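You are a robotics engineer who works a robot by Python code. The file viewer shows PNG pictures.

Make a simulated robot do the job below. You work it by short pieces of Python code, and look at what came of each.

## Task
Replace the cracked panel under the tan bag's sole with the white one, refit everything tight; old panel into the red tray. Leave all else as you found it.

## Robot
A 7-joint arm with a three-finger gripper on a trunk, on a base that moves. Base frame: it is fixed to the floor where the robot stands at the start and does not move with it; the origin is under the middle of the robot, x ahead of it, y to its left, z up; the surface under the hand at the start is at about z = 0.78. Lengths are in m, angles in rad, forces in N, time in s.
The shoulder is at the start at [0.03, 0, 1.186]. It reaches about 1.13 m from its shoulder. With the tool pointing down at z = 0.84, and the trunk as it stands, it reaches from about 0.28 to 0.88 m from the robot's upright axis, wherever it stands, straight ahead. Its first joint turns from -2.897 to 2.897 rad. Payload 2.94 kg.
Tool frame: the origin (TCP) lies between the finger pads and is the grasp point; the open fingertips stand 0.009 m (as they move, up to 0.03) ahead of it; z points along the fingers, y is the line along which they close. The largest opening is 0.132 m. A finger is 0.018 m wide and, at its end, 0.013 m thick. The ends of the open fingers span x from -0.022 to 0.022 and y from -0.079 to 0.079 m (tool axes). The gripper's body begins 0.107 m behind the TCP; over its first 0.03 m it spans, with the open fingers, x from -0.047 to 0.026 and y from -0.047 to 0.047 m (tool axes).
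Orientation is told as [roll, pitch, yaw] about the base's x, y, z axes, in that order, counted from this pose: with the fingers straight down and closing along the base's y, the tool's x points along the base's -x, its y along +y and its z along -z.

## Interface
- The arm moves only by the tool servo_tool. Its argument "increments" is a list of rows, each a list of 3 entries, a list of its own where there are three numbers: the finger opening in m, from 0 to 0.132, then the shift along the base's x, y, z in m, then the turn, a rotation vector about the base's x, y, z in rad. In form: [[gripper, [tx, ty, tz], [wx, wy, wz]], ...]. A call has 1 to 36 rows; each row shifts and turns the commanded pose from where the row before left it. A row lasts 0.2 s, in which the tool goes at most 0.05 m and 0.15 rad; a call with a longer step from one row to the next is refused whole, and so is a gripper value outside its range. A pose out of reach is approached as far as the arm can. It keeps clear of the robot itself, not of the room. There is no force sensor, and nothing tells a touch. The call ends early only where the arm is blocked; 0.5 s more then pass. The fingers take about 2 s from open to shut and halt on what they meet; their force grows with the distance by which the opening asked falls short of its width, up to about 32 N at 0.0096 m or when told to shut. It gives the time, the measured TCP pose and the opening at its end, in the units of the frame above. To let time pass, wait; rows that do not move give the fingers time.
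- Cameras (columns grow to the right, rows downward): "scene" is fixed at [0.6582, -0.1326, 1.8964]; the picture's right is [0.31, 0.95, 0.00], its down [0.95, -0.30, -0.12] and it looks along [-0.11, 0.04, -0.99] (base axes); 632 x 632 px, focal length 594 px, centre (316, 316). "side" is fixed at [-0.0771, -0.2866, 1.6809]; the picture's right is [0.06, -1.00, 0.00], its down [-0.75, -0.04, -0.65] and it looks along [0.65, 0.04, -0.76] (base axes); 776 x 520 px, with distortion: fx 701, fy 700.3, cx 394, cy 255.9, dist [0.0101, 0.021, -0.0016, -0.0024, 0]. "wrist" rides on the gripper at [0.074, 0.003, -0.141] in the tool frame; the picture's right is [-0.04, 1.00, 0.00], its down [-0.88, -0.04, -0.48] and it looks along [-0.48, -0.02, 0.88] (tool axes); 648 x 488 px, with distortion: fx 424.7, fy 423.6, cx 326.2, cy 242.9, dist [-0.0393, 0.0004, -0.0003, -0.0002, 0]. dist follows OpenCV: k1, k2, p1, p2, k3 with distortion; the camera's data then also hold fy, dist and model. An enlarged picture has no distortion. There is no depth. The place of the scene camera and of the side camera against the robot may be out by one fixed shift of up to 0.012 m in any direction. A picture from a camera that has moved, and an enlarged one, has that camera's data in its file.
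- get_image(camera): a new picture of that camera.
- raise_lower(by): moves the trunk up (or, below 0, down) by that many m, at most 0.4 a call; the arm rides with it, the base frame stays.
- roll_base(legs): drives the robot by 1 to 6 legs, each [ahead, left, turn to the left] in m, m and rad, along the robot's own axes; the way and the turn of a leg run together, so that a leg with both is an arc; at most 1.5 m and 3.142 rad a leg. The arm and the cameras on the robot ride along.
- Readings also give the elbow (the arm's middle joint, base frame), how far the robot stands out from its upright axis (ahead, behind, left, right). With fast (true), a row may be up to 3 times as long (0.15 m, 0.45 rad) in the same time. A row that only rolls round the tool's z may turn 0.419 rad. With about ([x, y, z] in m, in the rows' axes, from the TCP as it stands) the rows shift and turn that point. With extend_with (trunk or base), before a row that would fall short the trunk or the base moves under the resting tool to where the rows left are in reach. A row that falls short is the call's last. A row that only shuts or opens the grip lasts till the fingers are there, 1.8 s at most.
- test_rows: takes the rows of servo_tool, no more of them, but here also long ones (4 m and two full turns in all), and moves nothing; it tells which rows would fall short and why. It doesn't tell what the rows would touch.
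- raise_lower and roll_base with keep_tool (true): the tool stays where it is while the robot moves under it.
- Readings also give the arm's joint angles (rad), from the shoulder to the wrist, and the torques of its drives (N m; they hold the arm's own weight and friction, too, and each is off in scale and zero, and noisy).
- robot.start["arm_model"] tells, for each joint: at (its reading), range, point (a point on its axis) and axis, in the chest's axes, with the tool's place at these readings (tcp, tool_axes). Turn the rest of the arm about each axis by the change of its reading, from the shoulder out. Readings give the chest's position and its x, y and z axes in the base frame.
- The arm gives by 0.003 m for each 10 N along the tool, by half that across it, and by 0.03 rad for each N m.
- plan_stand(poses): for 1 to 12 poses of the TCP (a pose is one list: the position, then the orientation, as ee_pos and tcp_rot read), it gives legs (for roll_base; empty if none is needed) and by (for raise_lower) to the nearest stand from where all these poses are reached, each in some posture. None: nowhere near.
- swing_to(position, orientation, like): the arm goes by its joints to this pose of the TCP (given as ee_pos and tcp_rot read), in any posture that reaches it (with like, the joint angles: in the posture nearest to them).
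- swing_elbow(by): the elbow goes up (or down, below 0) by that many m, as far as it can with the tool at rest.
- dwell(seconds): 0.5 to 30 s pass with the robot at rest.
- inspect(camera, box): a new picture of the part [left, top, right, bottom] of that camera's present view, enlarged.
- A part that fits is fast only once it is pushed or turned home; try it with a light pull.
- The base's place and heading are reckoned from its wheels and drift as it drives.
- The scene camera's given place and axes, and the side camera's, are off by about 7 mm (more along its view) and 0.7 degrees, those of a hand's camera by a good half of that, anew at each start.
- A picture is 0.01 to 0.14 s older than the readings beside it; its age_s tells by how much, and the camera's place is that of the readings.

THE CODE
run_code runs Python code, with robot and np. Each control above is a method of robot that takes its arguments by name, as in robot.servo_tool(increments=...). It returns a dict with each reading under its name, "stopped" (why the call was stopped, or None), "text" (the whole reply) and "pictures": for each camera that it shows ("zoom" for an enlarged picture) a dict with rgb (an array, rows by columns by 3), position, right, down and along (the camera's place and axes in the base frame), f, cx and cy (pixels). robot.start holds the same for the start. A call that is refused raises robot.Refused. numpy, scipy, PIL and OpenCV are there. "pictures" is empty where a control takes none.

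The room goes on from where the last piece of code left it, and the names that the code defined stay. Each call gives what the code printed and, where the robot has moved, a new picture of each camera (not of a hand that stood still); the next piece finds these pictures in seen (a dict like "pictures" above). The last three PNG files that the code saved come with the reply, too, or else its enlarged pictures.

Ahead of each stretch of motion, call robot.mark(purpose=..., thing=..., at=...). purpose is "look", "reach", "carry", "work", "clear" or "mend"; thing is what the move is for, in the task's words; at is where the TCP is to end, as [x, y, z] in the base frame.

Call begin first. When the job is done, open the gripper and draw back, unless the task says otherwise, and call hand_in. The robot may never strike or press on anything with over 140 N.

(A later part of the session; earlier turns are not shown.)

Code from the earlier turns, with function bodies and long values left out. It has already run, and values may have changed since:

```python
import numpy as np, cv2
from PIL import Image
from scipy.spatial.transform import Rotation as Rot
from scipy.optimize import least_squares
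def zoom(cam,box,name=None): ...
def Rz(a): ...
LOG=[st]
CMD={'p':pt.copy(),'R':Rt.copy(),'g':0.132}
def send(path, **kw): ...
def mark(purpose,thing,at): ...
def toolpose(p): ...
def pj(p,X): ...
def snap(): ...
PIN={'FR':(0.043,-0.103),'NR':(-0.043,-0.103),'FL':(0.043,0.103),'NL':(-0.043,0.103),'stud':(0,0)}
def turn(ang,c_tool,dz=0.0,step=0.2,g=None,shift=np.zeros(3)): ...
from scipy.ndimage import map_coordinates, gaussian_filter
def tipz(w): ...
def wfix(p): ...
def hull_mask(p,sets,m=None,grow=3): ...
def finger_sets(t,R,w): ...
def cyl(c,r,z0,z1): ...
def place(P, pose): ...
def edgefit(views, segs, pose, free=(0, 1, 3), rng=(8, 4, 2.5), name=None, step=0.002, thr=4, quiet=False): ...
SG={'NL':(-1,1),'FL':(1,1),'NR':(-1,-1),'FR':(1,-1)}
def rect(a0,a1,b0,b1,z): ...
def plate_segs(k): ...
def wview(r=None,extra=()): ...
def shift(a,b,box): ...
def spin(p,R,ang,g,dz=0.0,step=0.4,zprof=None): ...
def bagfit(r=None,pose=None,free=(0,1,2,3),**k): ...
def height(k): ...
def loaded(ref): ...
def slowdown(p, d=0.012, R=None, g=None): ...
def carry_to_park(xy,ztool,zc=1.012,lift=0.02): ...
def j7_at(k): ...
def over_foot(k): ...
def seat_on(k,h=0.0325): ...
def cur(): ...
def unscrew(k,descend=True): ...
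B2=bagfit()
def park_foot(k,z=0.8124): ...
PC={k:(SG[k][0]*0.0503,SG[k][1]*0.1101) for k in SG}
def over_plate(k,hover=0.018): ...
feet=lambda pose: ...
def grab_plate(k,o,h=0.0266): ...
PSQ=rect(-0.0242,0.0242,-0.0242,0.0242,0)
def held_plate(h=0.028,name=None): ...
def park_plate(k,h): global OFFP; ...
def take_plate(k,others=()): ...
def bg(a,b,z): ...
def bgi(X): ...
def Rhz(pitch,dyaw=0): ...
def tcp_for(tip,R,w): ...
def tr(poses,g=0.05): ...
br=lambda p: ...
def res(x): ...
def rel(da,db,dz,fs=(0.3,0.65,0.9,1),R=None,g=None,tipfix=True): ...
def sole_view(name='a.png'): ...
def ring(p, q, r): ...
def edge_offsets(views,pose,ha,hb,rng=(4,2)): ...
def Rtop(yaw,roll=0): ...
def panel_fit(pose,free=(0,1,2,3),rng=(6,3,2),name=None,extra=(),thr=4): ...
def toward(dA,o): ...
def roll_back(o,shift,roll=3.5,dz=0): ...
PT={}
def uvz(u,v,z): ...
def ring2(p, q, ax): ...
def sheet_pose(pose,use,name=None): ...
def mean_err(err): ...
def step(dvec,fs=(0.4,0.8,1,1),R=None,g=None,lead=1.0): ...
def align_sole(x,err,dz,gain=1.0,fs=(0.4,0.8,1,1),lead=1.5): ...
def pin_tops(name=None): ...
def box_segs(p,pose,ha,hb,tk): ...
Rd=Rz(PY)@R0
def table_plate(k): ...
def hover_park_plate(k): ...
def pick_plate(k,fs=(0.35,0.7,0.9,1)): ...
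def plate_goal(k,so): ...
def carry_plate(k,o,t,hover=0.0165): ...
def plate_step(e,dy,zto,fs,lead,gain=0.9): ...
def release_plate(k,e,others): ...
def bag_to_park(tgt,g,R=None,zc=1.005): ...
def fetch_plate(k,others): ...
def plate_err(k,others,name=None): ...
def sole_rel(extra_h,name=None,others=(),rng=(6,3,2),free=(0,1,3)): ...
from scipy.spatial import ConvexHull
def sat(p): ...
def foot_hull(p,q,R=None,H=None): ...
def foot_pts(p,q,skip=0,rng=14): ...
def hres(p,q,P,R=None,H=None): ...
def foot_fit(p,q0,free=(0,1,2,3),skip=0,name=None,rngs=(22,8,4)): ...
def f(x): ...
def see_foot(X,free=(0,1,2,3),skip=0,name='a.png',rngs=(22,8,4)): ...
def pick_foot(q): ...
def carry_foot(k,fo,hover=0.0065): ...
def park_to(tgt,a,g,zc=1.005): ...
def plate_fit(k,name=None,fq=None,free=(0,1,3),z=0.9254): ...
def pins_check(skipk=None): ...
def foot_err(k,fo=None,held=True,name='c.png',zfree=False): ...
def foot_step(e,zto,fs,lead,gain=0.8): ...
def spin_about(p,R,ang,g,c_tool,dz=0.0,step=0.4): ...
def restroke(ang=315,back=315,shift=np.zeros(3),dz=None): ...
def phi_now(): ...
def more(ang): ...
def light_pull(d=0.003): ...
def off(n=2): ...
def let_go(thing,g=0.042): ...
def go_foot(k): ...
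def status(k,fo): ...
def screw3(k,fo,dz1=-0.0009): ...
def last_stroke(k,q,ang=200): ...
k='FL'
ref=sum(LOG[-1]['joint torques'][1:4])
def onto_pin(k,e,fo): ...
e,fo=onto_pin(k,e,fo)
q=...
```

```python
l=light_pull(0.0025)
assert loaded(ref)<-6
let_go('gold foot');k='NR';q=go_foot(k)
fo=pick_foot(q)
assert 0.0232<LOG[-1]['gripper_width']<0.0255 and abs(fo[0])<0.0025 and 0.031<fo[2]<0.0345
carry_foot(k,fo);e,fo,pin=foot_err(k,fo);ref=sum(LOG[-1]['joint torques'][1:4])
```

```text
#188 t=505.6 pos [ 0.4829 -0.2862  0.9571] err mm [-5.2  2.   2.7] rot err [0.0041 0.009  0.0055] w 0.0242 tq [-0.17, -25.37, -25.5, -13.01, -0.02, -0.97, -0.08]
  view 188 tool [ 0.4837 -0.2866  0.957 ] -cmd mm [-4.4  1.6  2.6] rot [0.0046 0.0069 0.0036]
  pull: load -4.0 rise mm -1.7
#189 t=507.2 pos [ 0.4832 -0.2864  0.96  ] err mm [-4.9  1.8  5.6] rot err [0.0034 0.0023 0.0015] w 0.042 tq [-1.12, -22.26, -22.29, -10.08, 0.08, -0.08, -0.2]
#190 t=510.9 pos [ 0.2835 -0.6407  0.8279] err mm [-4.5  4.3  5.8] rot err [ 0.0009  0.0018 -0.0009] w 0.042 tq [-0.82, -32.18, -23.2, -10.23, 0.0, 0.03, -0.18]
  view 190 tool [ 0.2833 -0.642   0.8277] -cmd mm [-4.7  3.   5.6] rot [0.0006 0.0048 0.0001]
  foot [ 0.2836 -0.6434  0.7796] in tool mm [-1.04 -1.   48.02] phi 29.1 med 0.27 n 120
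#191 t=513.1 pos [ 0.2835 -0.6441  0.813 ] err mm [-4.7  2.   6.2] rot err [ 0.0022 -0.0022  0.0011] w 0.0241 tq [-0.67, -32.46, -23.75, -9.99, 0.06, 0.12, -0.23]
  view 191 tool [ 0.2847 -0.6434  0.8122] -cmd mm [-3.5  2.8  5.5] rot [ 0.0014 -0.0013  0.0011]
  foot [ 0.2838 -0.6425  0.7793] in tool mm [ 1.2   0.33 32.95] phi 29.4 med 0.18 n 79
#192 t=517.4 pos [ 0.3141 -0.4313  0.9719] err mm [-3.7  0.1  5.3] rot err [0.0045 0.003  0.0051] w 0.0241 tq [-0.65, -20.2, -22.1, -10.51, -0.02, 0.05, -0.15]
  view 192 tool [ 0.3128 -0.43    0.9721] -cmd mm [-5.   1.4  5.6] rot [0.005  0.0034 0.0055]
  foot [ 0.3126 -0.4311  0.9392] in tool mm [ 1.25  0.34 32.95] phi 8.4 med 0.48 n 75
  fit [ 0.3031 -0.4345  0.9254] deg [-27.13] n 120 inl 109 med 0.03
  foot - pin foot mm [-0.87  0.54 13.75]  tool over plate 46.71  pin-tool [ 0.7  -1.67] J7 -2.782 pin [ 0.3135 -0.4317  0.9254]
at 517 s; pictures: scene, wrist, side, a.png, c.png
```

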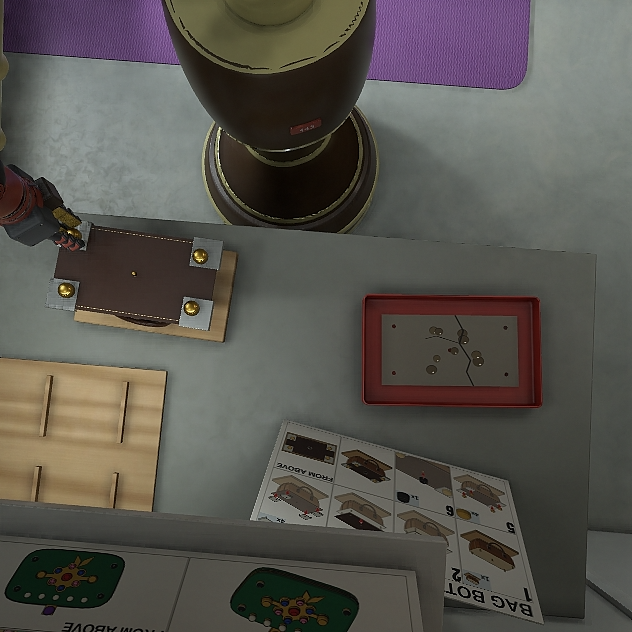

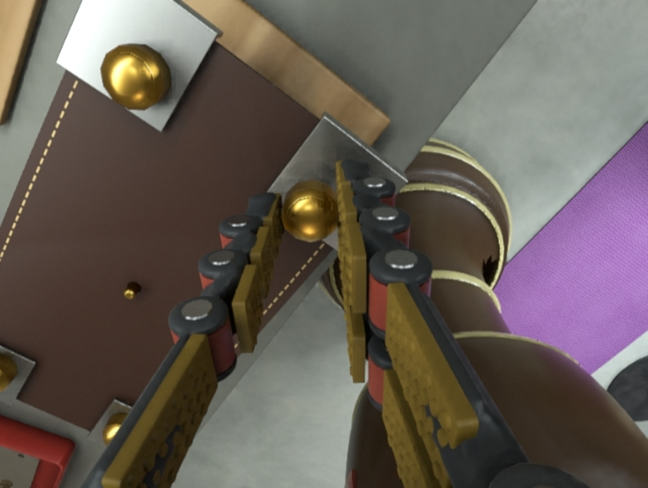

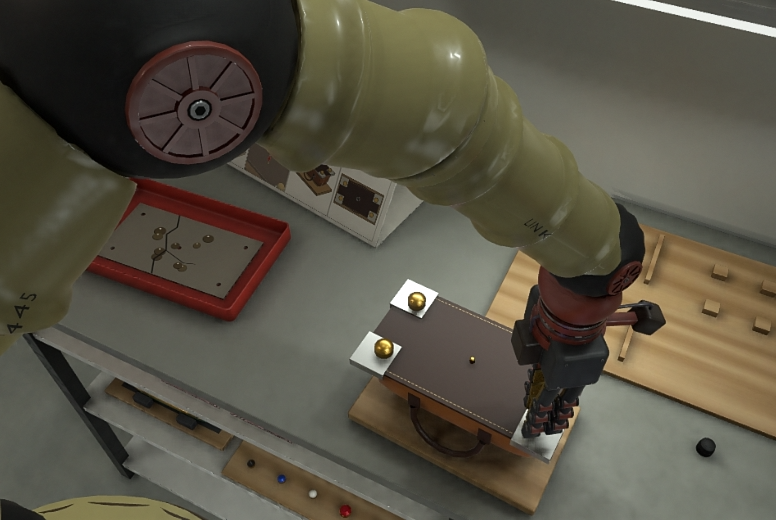

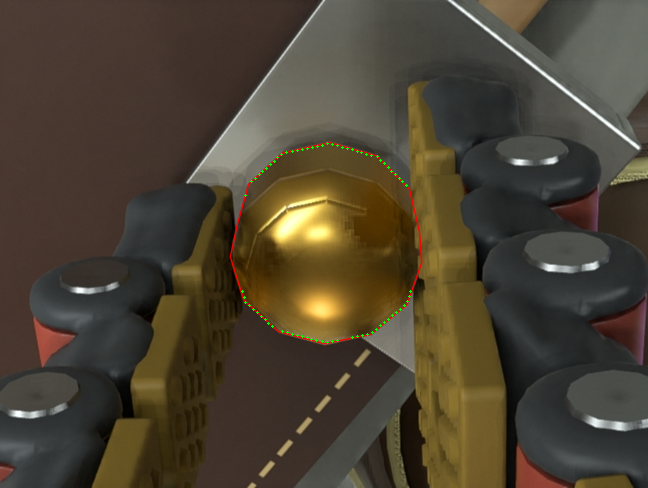

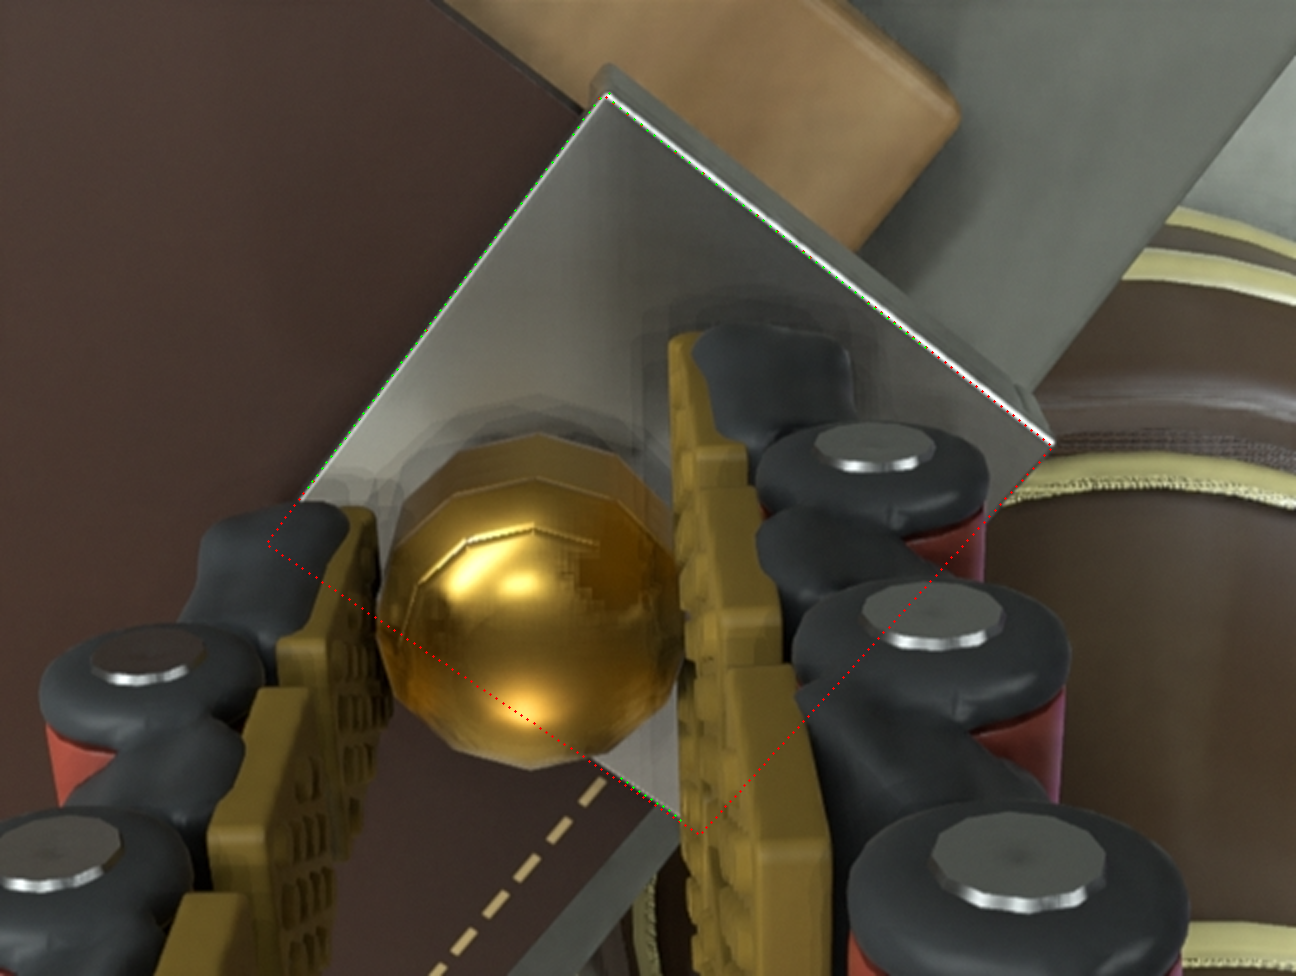

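```python
e,fo=onto_pin(k,e,fo)
```

```text
#193 t=518.4 pos [ 0.3135 -0.4296  0.9685] err mm [-4.9  2.2  5.9] rot err [0.0045 0.003  0.0051] w 0.0241 tq [-0.44, -19.96, -21.62, -10.41, 0.09, 0.09, -0.22]
  view 193 tool [ 0.3136 -0.4302  0.9695] -cmd mm [-4.7  1.6  6.9] rot [0.003  0.0038 0.0044]
  foot [ 0.3135 -0.4313  0.9365] in tool mm [ 1.22  0.32 32.95] phi 8.5 med 0.42 n 73
  fit [ 0.3041 -0.4354  0.9254] deg [-27.15] n 122 inl 121 med 0.05
  foot - pin foot mm [-1.04  1.29 11.11]  tool over plate 44.07  pin-tool [ 0.86 -2.46] J7 -2.78 pin [ 0.3145 -0.4326  0.9254]
0.8200000000000074
Traceback (most recent call last):
  File "code131", line 1, in <module>
    e,fo=onto_pin(k,e,fo)
         ~~~~~~~~^^^^^^^^
  File "code128", line 4, in onto_pin
    assert np.linalg.norm(e[:2])<0.0015
           ^^^^^^^^^^^^^^^^^^^^^^^^^^^^
AssertionError
at 518 s; pictures: scene, wrist, side, a.png
```

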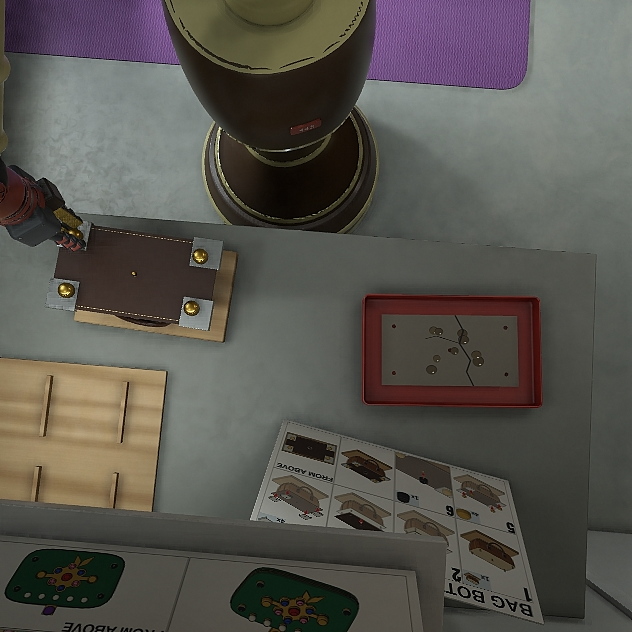

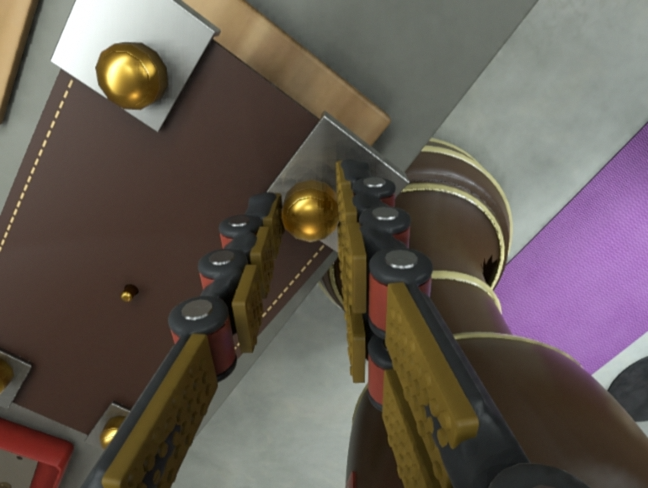

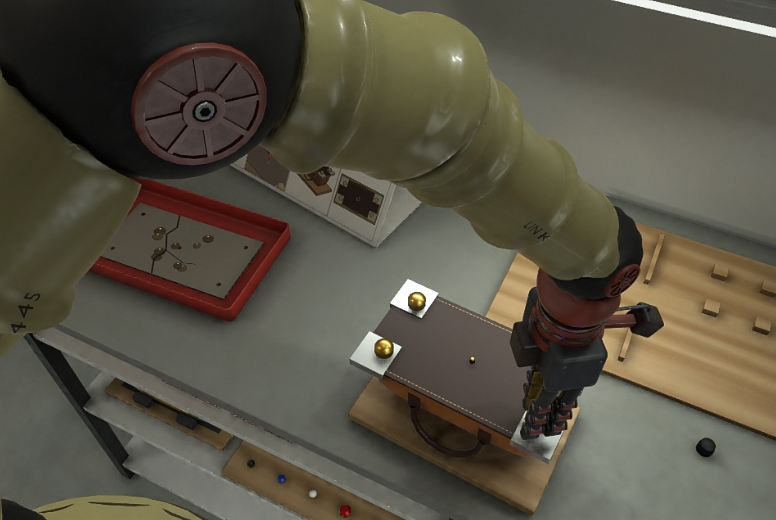

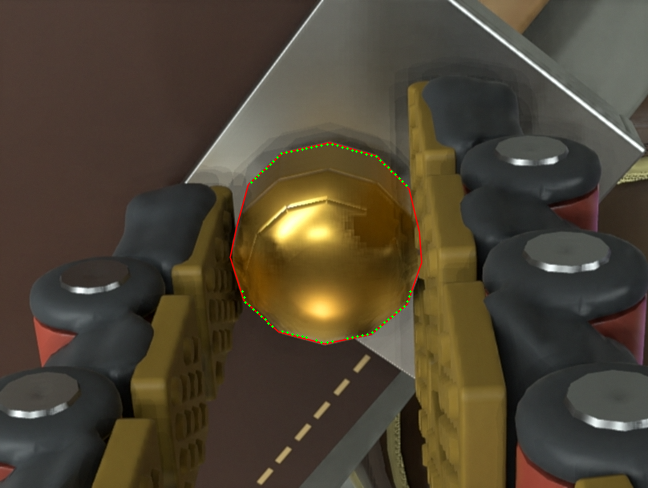

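```python
e[2]=0.0107
foot_step(e,0.0014,(0.04,0.12,0.35,0.65,0.9,1),25,gain=0.7)
e,fo,pin=foot_err(k,fo,name=None);print(loaded(ref))
```

```text
#194 t=519.8 pos [ 0.3129 -0.4324  0.9615] err mm [-6.1 -0.3  8.2] rot err [ 0.0012 -0.0008  0.003 ] w 0.0241 tq [-2.53, -18.6, -18.78, -8.11, 0.43, 0.3, -0.23]
  view 194 tool [ 0.3142 -0.4307  0.9619] -cmd mm [-4.7  1.4  8.6] rot [0.001  0.0025 0.0039]
  foot [ 0.3141 -0.432   0.929 ] in tool mm [ 1.26  0.31 32.95] phi 8.3 med 0.32 n 77
  fit [ 0.3036 -0.4344  0.9254] deg [-27.] n 103 inl 102 med 0.27
  foot - pin foot mm [ 0.15 -0.46  3.55]  tool over plate 36.51  pin-tool [-0.27 -0.81] J7 -2.777 pin [ 0.314  -0.4316  0.9254]
7.32
at 520 s; pictures: scene, wrist, side, a.png
```

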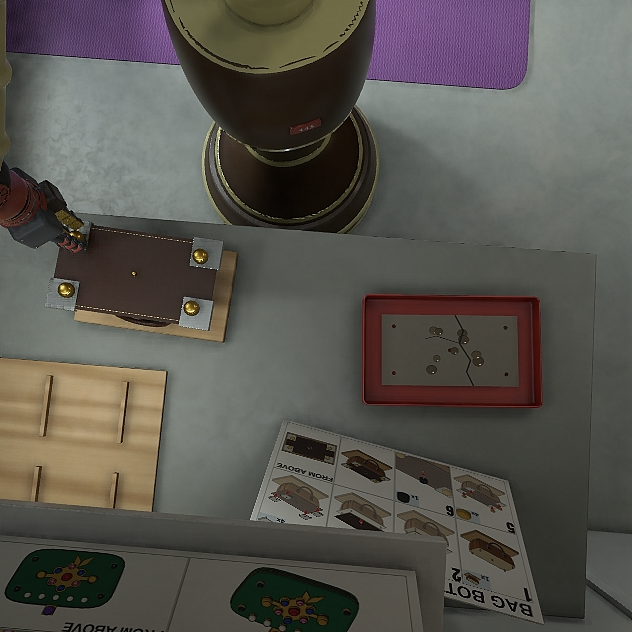

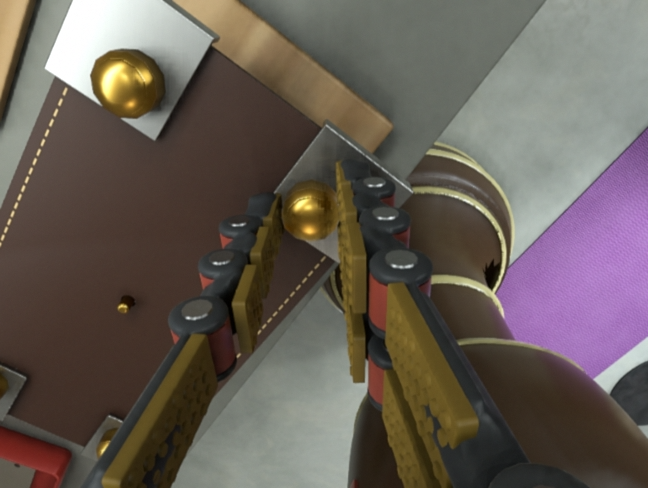

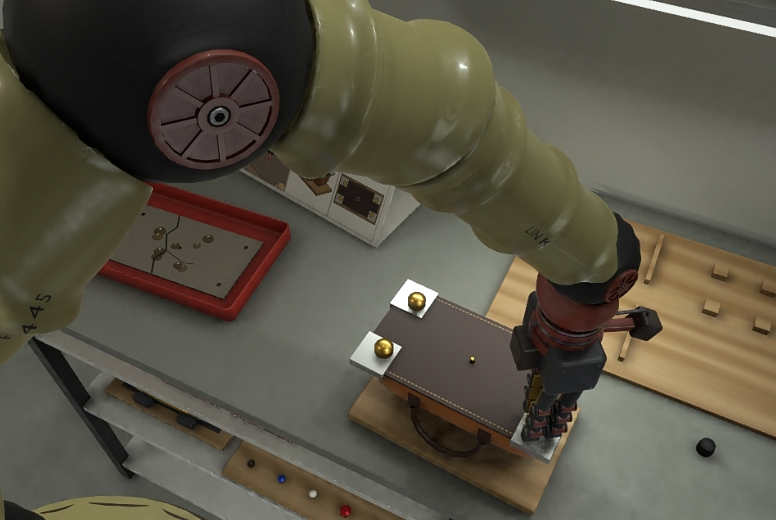

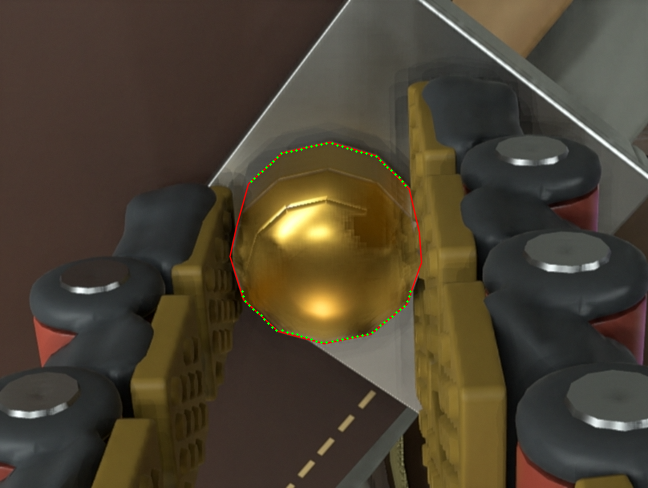

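```python
q=screw3(k,fo,dz1=-0.0006)
if not LOG[-1]['stopped'] and abs(LOG[-1]['joint torques'][6]+0.2)<0.17: q=last_stroke(k,q,195)
```

```text
#195 t=523.1 pos [ 0.3143 -0.4318  0.9598] err mm [-3.7  0.7  7.1] rot err [ 0.0022 -0.0002  0.0026] w 0.0241 tq [-1.65, -18.93, -20.77, -9.07, 0.07, 0.09, -0.22]
  view 195 tool [ 0.3141 -0.4322  0.9606] -cmd mm [-3.9  0.3  7.9] rot [ 0.0028 -0.0021  0.0029]
  foot [ 0.315  -0.4331  0.9276] in tool mm [ 1.21  0.39 32.95] phi 23.4 med 0.32 n 72
  fit [ 0.3045 -0.4357  0.9254] deg [-27.56] n 101 inl 97 med 0.15
  height by ray mm 1.9 tool over plate 35.2 pin-tool [ 0.77 -0.83] T7 -0.22 load 4.0
#196 t=531.5 pos [ 0.3153 -0.4318  0.9591] err mm [-3.4  1.3  5.9] rot err [ 0.0081 -0.0004 -0.0004] w 0.0241 tq [-1.75, -21.36, -21.93, -9.71, 0.45, -0.16, -0.23]
  view 196 tool [ 0.3133 -0.4328  0.9596] -cmd mm [-5.4  0.3  6.4] rot [ 0.0063 -0.0009 -0.0007]
  foot [ 0.314  -0.4334  0.9271] in tool mm [ 1.02  0.34 32.5 ] phi 8.9 med 0.18 n 76
  fit [ 0.3035 -0.436   0.9254] deg [-27.27] n 101 inl 66 med 0.21
  height by ray mm 1.2 tool over plate 34.2 pin-tool [ 0.58 -0.42] T7 -0.23 load -0.2
#197 t=540.2 pos [ 0.3158 -0.432   0.9587] err mm [-3.3  1.6  6.4] rot err [ 0.0069  0.0015 -0.0024] w 0.0241 tq [-0.02, -20.22, -21.36, -10.82, 0.08, -0.61, -0.17]
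  view 197 tool [ 0.3129 -0.4319  0.9584] -cmd mm [-6.3  1.6  6.1] rot [ 0.0046  0.0038 -0.002 ]
  foot [ 0.3132 -0.4325  0.9259] in tool mm [ 0.75  0.39 32.5 ] phi 23.4 med 0.23 n 75
  fit [ 0.3026 -0.4352  0.9254] deg [-27.35] n 100 inl 93 med 0.2
  height by ray mm 0.2 tool over plate 33.0 pin-tool [ 0.15 -0.54] T7 -0.17 load 0.4
#198 t=548.4 pos [ 0.3123 -0.4331  0.9576] err mm [-7.   0.9  5.7] rot err [0.0024 0.0079 0.0054] w 0.0241 tq [-2.78, -21.2, -22.08, -10.92, 0.87, -0.76, -0.08]
  view 198 tool [ 0.3149 -0.431   0.9574] -cmd mm [-4.4  2.9  5.5] rot [0.0026 0.0044 0.007 ]
  foot [ 0.3151 -0.4304  0.9249] in tool mm [ 0.56  0.34 32.5 ] phi 15.7 med 0.18 n 76
  fit [ 0.3047 -0.4328  0.9254] deg [-27.19] n 151 inl 107 med 0.47
  height by ray mm 0.5 tool over plate 32.0 pin-tool [0.15 1.05] T7 -0.08 load -1.4
  foot turned (mod 30) 7.7 hand 15
at 548 s; pictures: scene, wrist, side, a.png
```

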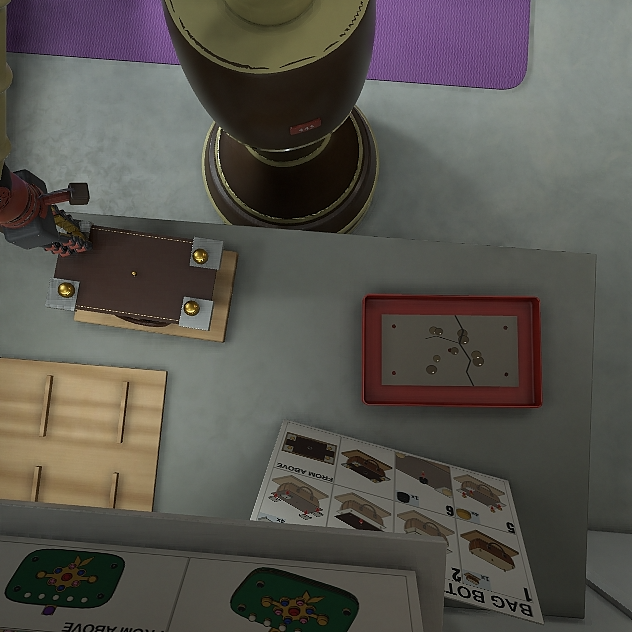

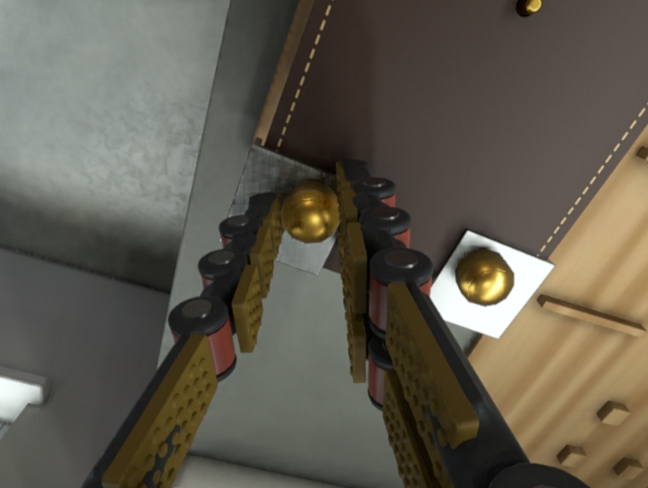

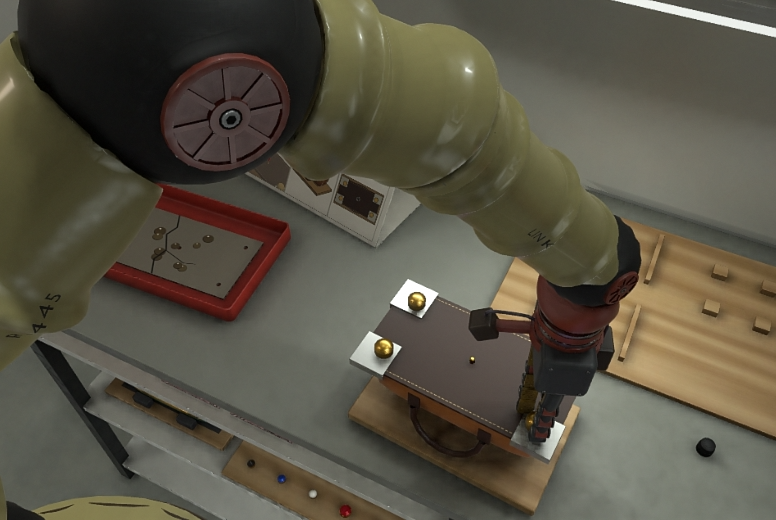

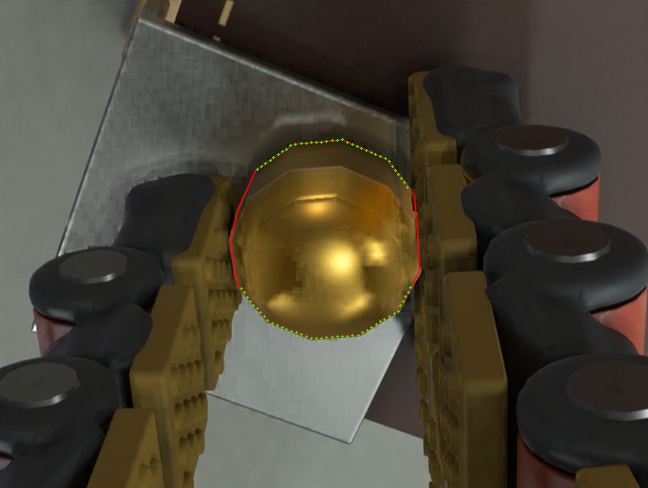

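```python
l=light_pull(0.003)
assert loaded(ref)<-6
let_go('gold foot')
STUD0=np.array([0.3640,-0.6865,0.78])
tgt=STUD0+[0,0,0.0316+0.02];mark('reach','black stud',tgt-[0,0,0.02]);bag_to_park(tgt,0.042)
u=pj(wfix(LOG[-1]['pictures']['wrist']),STUD0+[0,0,0.008])[0];ZST=zoom('wrist',[u[0]-60,u[1]-45,u[0]+60,u[1]+45]);Image.fromarray(br(ZST) if not isinstance(br(ZST),dict) else br(ZST)['rgb']).save('a.png')
```

```text
#199 t=549.0 pos [ 0.3123 -0.4332  0.9576] err mm [-7.   0.8  2.7] rot err [0.0022 0.0039 0.0044] w 0.0241 tq [-2.65, -24.71, -24.82, -11.69, 1.02, -0.13, -0.06]
  view 199 tool [ 0.3149 -0.431   0.9574] -cmd mm [-4.4  2.9  2.5] rot [0.0025 0.0042 0.0053]
  pull: load -7.0 rise mm 0.0
#200 t=550.3 pos [ 0.3156 -0.4323  0.961 ] err mm [-3.7  1.7  6.1] rot err [0.0021 0.0029 0.0034] w 0.042 tq [-0.39, -20.3, -22.35, -10.08, 0.1, 0.06, -0.22]
#201 t=554.1 pos [ 0.3642 -0.6852  0.8332] err mm [-3.9  3.   8. ] rot err [-0.0022 -0.      0.0001] w 0.042 tq [-1.15, -35.62, -24.9, -11.44, -0.01, 0.01, -0.18]
  view 201 tool [ 0.3652 -0.6853  0.834 ] -cmd mm [-2.9  2.9  8.8] rot [-0.003  -0.0002 -0.0007]
at 554 s; pictures: scene, wrist, side, a.png
```

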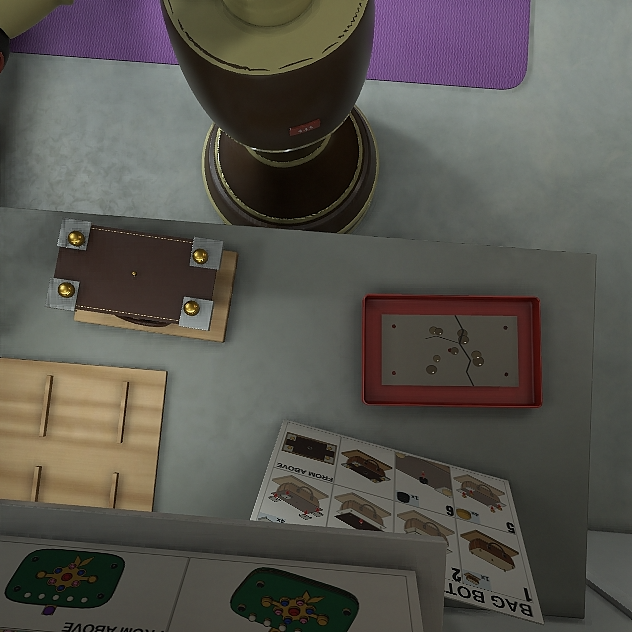

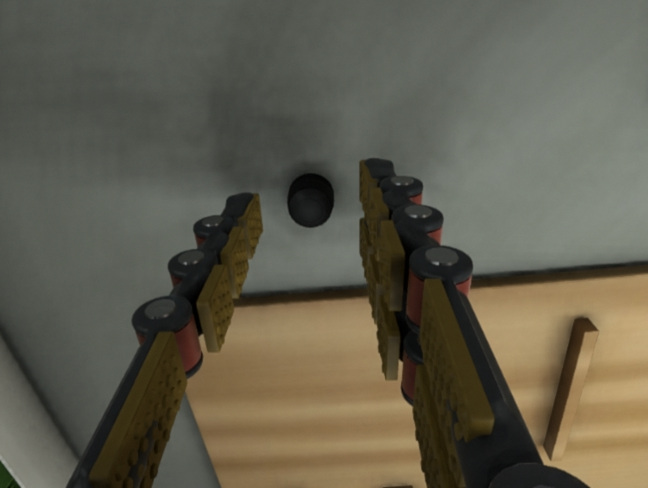

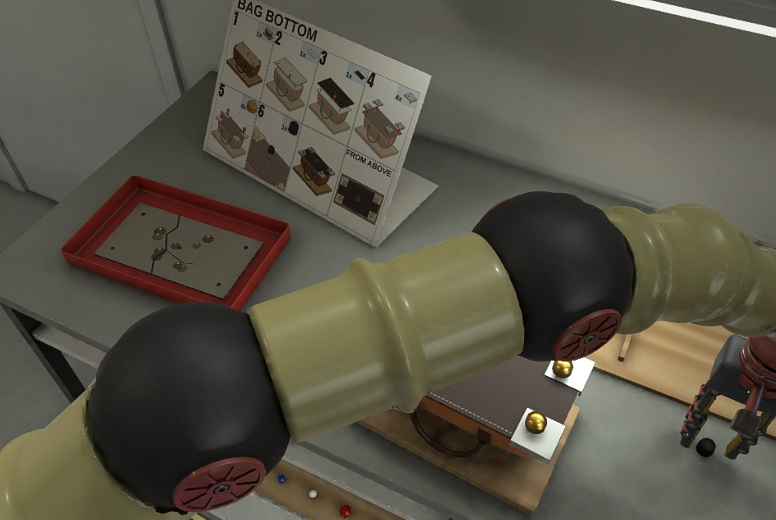

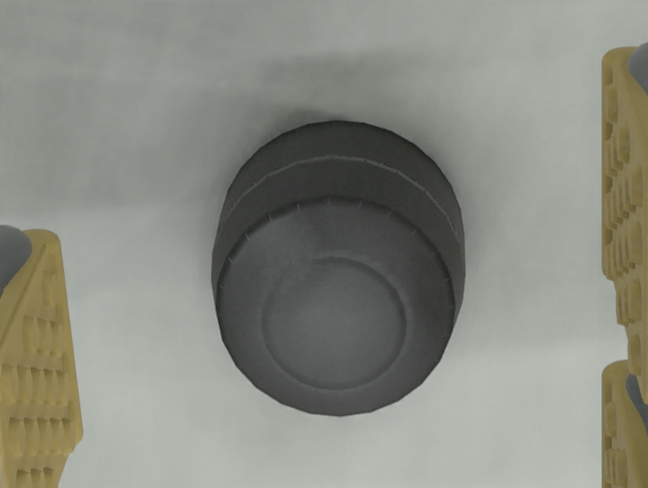

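```python
SR0,SR1,SH=0.0108,0.0102,0.016
def stud_hull(p,q,dim=None):
    r0,r1,H=dim if dim is not None else (SR0,SR1,SH);a=np.linspace(0,2*np.pi,72,endpoint=False)
    V=np.array([[q[0]+r*np.cos(x),q[1]+r*np.sin(x),q[2]+z] for x in a for r,z in ((r0,0),(r0,0.007),(r1,H))]);u=pj(p,V);return u,ConvexHull(u)
def stud_pts(p,q,skip,rng):
    S=np.log(gaussian_filter(p['rgb'].astype(float).mean(2),0.8)+6);u,h=stud_hull(p,q);c=u.mean(0);P=[]
    for a in np.linspace(0,2*np.pi,120,endpoint=False):
        dv=np.array([np.cos(a),np.sin(a)])
        if abs(dv[1])<np.sin(skip): continue
        den=h.equations[:,:2]@dv;r=np.min(np.where(den>1e-9,-(h.equations[:,:2]@c+h.equations[:,2])/np.maximum(den,1e-9),1e9))
        s=np.arange(r-rng,r+rng,0.25);pr=np.exp(map_coordinates(S,[c[1]+s*dv[1]-0.5,c[0]+s*dv[0]-0.5],order=1))
        g=pr[8:]-pr[:-8];j=np.argmax(g)
        if g[j]>2.5: w=np.clip(g-0.6*g[j],0,None)*(abs(np.arange(len(g))-j)<10);P.append(c+dv*(w*s[4:-4]).sum()/w.sum())
    return np.array(P)
def stud_fit(z,X,dims=False,skip=0,name='a.png',rngs=(30,10,5),zfree=False):
    global SR0,SR1,SH
    p=wfix(z);q=np.array(X,float)
    for rg in rngs:
        P=stud_pts(p,q,skip,rg)
        def f(x):
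            u,h=stud_hull(p,[x[0],x[1],x[2] if zfree else q[2]],x[2:] if dims else None);return (P@h.equations[:,:2].T+h.equations[:,2]).max(1)
        s=least_squares(f,np.r_[q[:2],[SR0,SR1,SH] if dims else ([q[2]] if zfree else [])],loss='cauchy',x_scale=1e-3,f_scale=max(1,rg/8));q[:2]=s.x[:2]
        if dims: SR0,SR1,SH=s.x[2:]
        if zfree: q[2]=s.x[2]
    t,R=toolpose(z);print('  stud',np.round(q,4),'in tool',np.round(R.T@(q-t)*1e3,2),'dims',np.round([SR0,SR1,SH],4),'med',round(float(np.median(abs(s.fun))),2),len(P))
    im=np.ascontiguousarray((255*(p['rgb']/255.)**0.55).astype(np.uint8));u,h=stud_hull(p,q)
    cv2.polylines(im,[np.round((u[h.vertices]-0.5)*16).astype(np.int32)],True,(255,0,0),1,cv2.LINE_AA,4)
    for v in P: cv2.circle(im,(int(v[0]),int(v[1])),1,(0,255,0),-1)
    if name: Image.fromarray(im).save(name)
    return q
qs=stud_fit(ZST,[0.365,-0.686,0.7805],dims=True)
```

```text
stud [ 0.3665 -0.6866  0.7805] in tool [-1.67 -0.47 53.53] dims [0.011  0.01   0.0157] med 0.29 120
at 554 s; pictures: a.png
```

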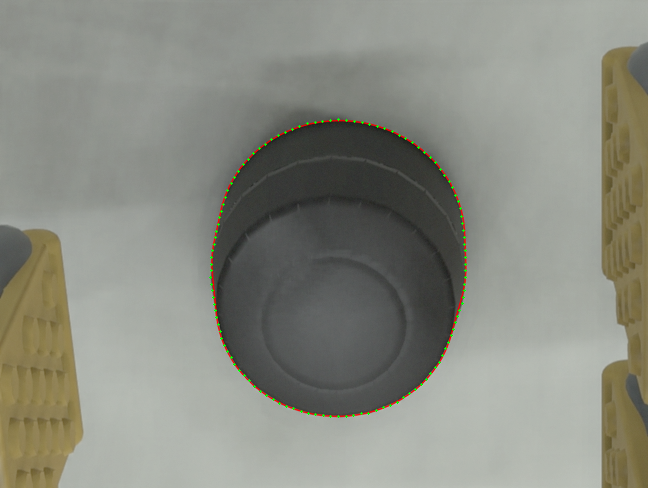

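```python
HS=0.0338;GST=0.008
d=qs+[0,0,HS]-cur()
path=step(d*[0.85,0.85,1],g=0.034,fs=(0.3,0.65,0.9,1),lead=1.6);p,R,_=path[-1];path.append((p,R,GST))
send(path);snap();t,R=LOG[-1]['tp']
X=t+R@[0,0,HS];u=pj(wfix(LOG[-1]['pictures']['wrist']),X+[0,0,0.008])[0];BOXS=[int(u[0]-60),int(u[1]-45),int(u[0]-60)+120,int(u[1]-45)+90];ZS1=zoom('wrist',BOXS)
X[2]=0.7802;qs=stud_fit(ZS1,X,skip=0.5,rngs=(25,10,5));qz=stud_fit(ZS1,qs,skip=0.5,rngs=(8,5),zfree=True,name=None)
so=R.T@(qs-t)
```

```text
#202 t=556.4 pos [ 0.3663 -0.688   0.8114] err mm [-2.9  1.3  5.9] rot err [-0.0013  0.0018  0.0001] w 0.0211 tq [-0.65, -36.31, -25.14, -11.63, 0.04, 0.09, -0.19]
  view 202 tool [ 0.3668 -0.6881  0.8126] -cmd mm [-2.4  1.2  7.1] rot [-0.0009  0.0011  0.0004]
  stud [ 0.3665 -0.6876  0.7802] in tool [ 0.55  0.4  32.36] dims [0.011  0.01   0.0157] med 0.39 80
  stud [ 0.3663 -0.6875  0.7805] in tool [ 0.71  0.42 32.02] dims [0.011  0.01   0.0157] med 0.29 80
at 556 s; pictures: scene, wrist, side, a.png
```

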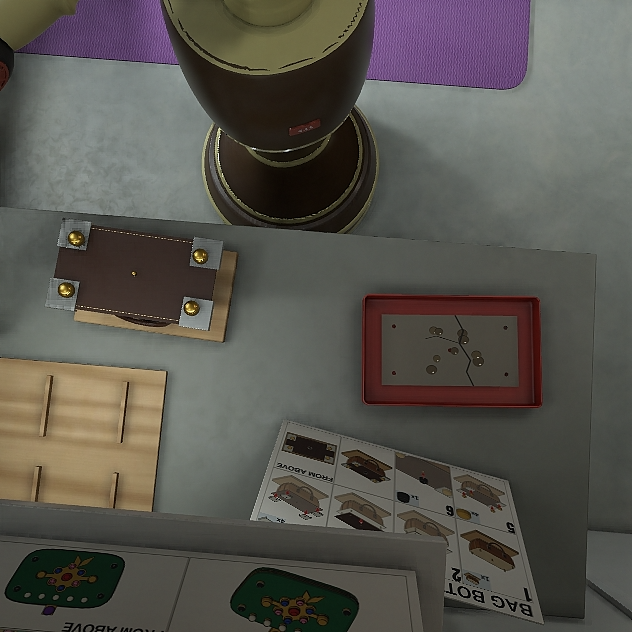

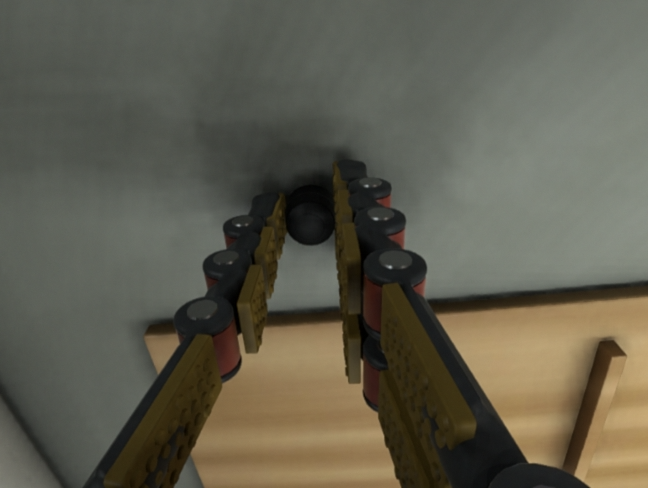

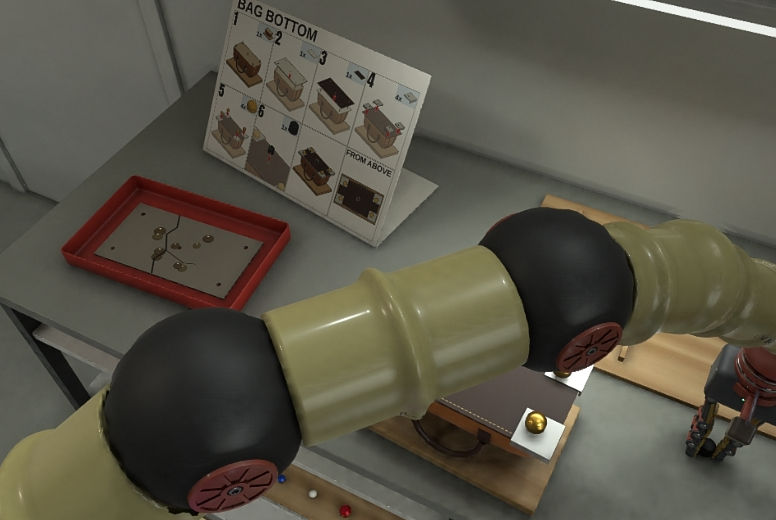

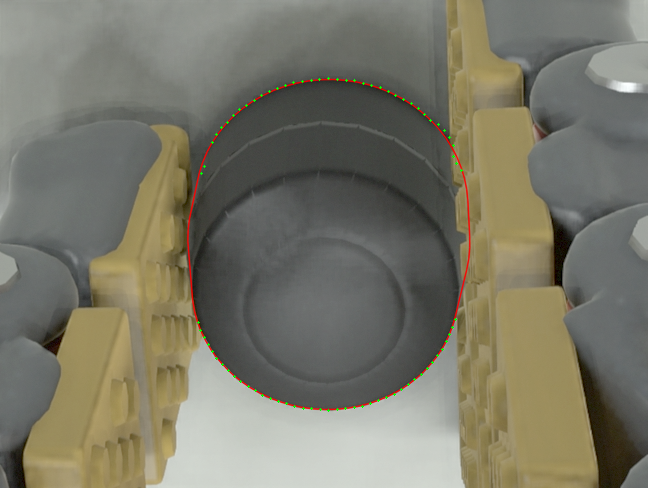

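```python
so=np.array([0.00065,0.0004,0.0321])
C_=PT['C'].copy();print(C_)
tgt=np.r_[C_[:2]+[0.0003,-0.0005],0.930+0.043]-Rd@so
mark('carry','black stud',np.r_[tgt[:2],0.9546])
path=park_to(tgt-off(),Rot.from_matrix(Rd@CMD['R'].T).as_rotvec()[2],GST,zc=1.002);send(path);snap()
u=pj(wfix(LOG[-1]['pictures']['wrist']),C_)[0];ZP=zoom('wrist',[u[0]-54,u[1]-30,u[0]+54,u[1]+51],'a.png');print(pj(wfix(ZP),C_))
```

```text
[ 0.3979 -0.3589  0.9301]
#203 t=559.6 pos [ 0.3997 -0.3594  1.005 ] err mm [-3.5  2.3  6.3] rot err [-0.0013  0.0018 -0.0019] w 0.0211 tq [-0.96, -19.96, -21.24, -10.48, 0.0, -0.02, -0.15]
  view 203 tool [ 0.4001 -0.3595  1.0044] -cmd mm [-3.1  2.2  5.7] rot [ 0.0005  0.0012 -0.0007]
[[324.8345 181.4541]]
at 560 s; pictures: scene, wrist, side, a.png
```

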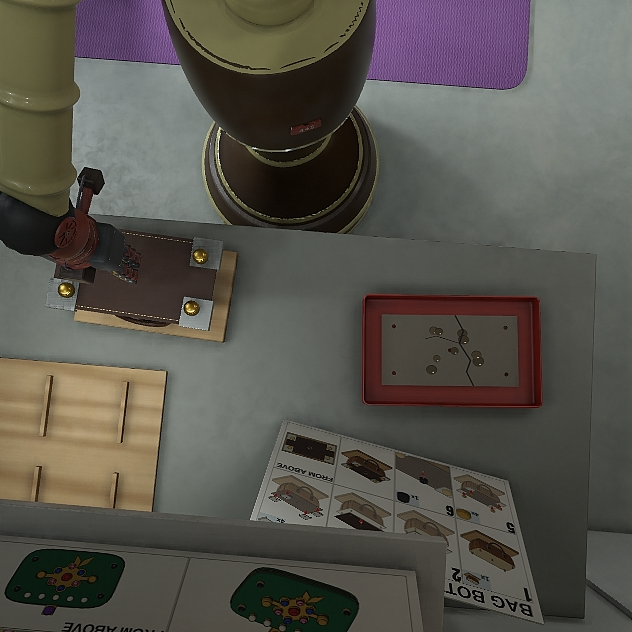

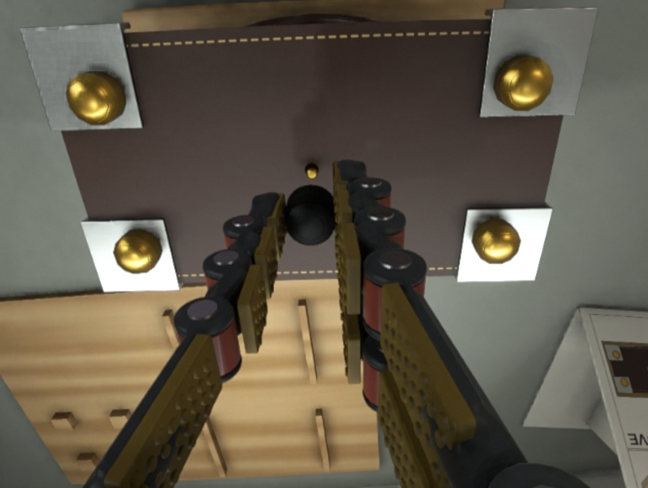

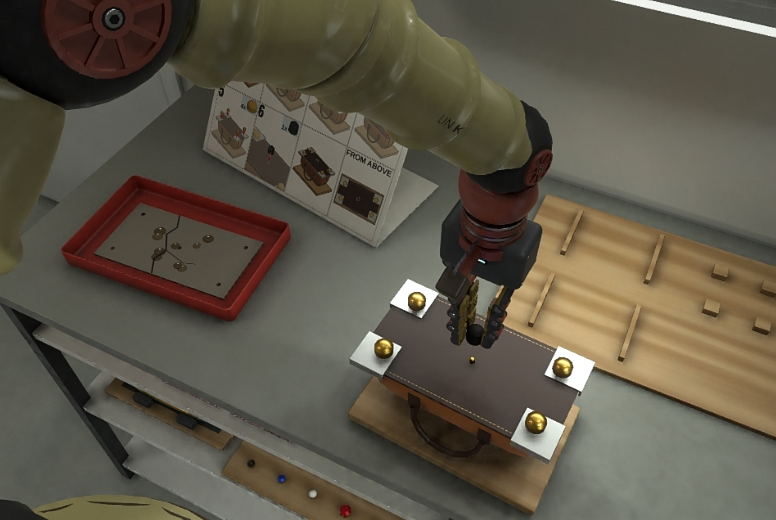

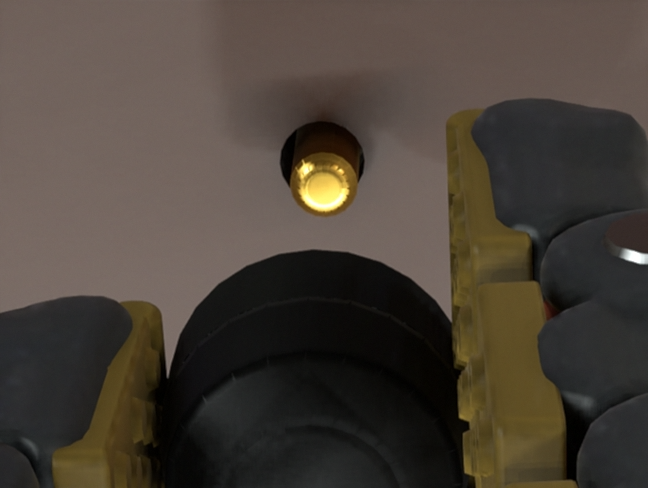

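```python
feet=lambda pose:[cyl(place((*PIN[k],0),pose)[0],0.0132,0.9255,0.938) for k in SG]
o=bagfit(rng=(6,3,2));view=wview(None,feet(o));PLS2=[]
for j in SG:
    oj=edgefit([view],PSQ,np.r_[place((*PC[j],0),o)[0],o[3]],free=(0,1,3),rng=(4,2.5,2),step=0.001)
    for a,b in PSQ:
        A=Rz(-o[3])@(place(a,oj)[0]-o[:3]);B=Rz(-o[3])@(place(b,oj)[0]-o[:3])
        if j[0]=='N' and a[0]<0 and b[0]<0: continue
        PLS2.append((A,B))
o=edgefit([view],PLS2,o,free=(0,1,2,3),rng=(3,2),step=0.001,name='c.png')
p=wfix(ZP);s=least_squares(lambda x:pj(p,np.r_[x,o[2]+0.0047])[0]-[324,189],C_[:2],x_scale=1e-3)
PINC=Rz(-o[3])@(np.r_[s.x,o[2]]-o[:3]);print('pin',s.x,'in bag mm',PINC*1e3)
def stud_err(name=None):
    t,R=LOG[-1]['tp'];o=edgefit([wview(None,feet(B2))],PLS2,OB,free=(0,1,2,3),rng=(6,3,2),step=0.001,name=name)
    seat=place(PINC+[0,0,-0.003],o)[0];e=t+R@so-seat;print('  stud - seat mm',np.round(e*1e3,2),'load',round(loaded(ref),1));return e
OB=o.copy();ref=sum(LOG[-1]['joint torques'][1:4]);e=stud_err()
```

```text
fit [ 0.3983 -0.3593  0.9246] deg [-26.94] n 356 inl 325 med 0.25
  fit [ 0.4033 -0.2384  0.9246] deg [-26.64] n 179 inl 179 med 0.13
  fit [ 0.4928 -0.2839  0.9246] deg [-27.57] n 174 inl 174 med 0.07
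  fit [ 0.3037 -0.4344  0.9246] deg [-27.46] n 178 inl 162 med 0.22
  fit [ 0.3933 -0.4806  0.9246] deg [-27.11] n 171 inl 171 med 0.1
  fit [ 0.3983 -0.3594  0.9245] deg [-26.95] n 609 inl 595 med 0.12
pin [ 0.3987 -0.3595] in bag mm [0.3687 0.0534 0.    ]
  fit [ 0.3983 -0.3594  0.9245] deg [-26.95] n 616 inl 602 med 0.12
  stud - seat mm [ 0.96  0.62 50.77] load -0.0
at 560 s; pictures: c.png
```

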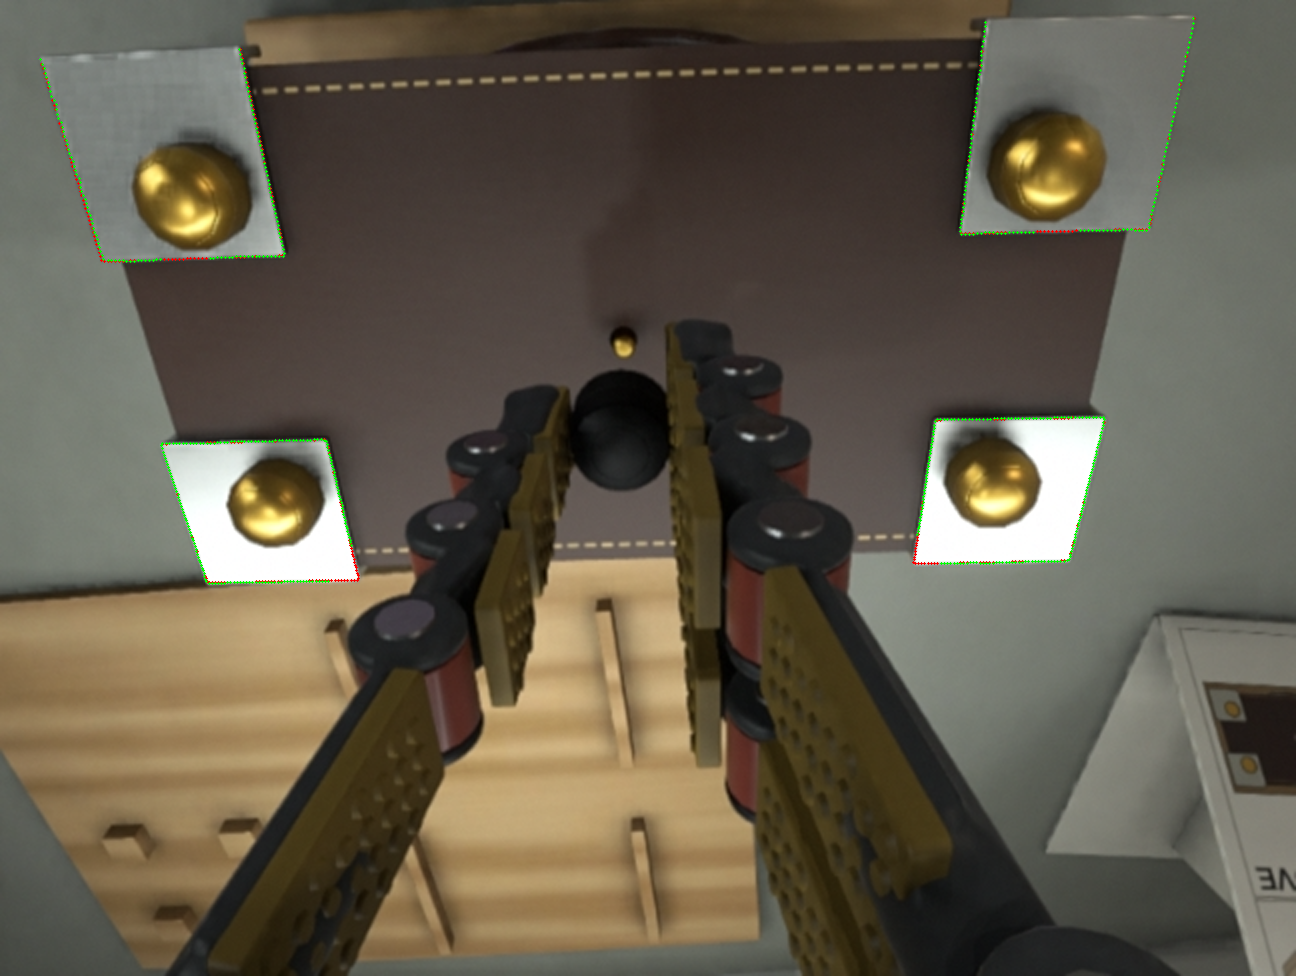

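```python
send(step([-0.6*e[0],-0.6*e[1],0.0100-e[2]],fs=(0.2,0.55,0.85,0.97,1),lead=2));snap();e=stud_err('c.png')
```

```text
#204 t=560.9 pos [ 0.3994 -0.3597  0.9647] err mm [-3.2  2.4  6.8] rot err [-0.0013  0.0018 -0.0019] w 0.0211 tq [-0.96, -20.75, -21.64, -10.12, 0.01, -0.05, -0.2]
  view 204 tool [ 0.3993 -0.3612  0.9651] -cmd mm [-3.3  0.9  7.2] rot [-0.0004  0.0019 -0.0001]
  fit [ 0.3977 -0.3593  0.9255] deg [-26.91] n 516 inl 511 med 0.12
  stud - seat mm [ 0.75 -1.13 10.53] load -0.8
at 561 s; pictures: scene, wrist, side, c.png
```

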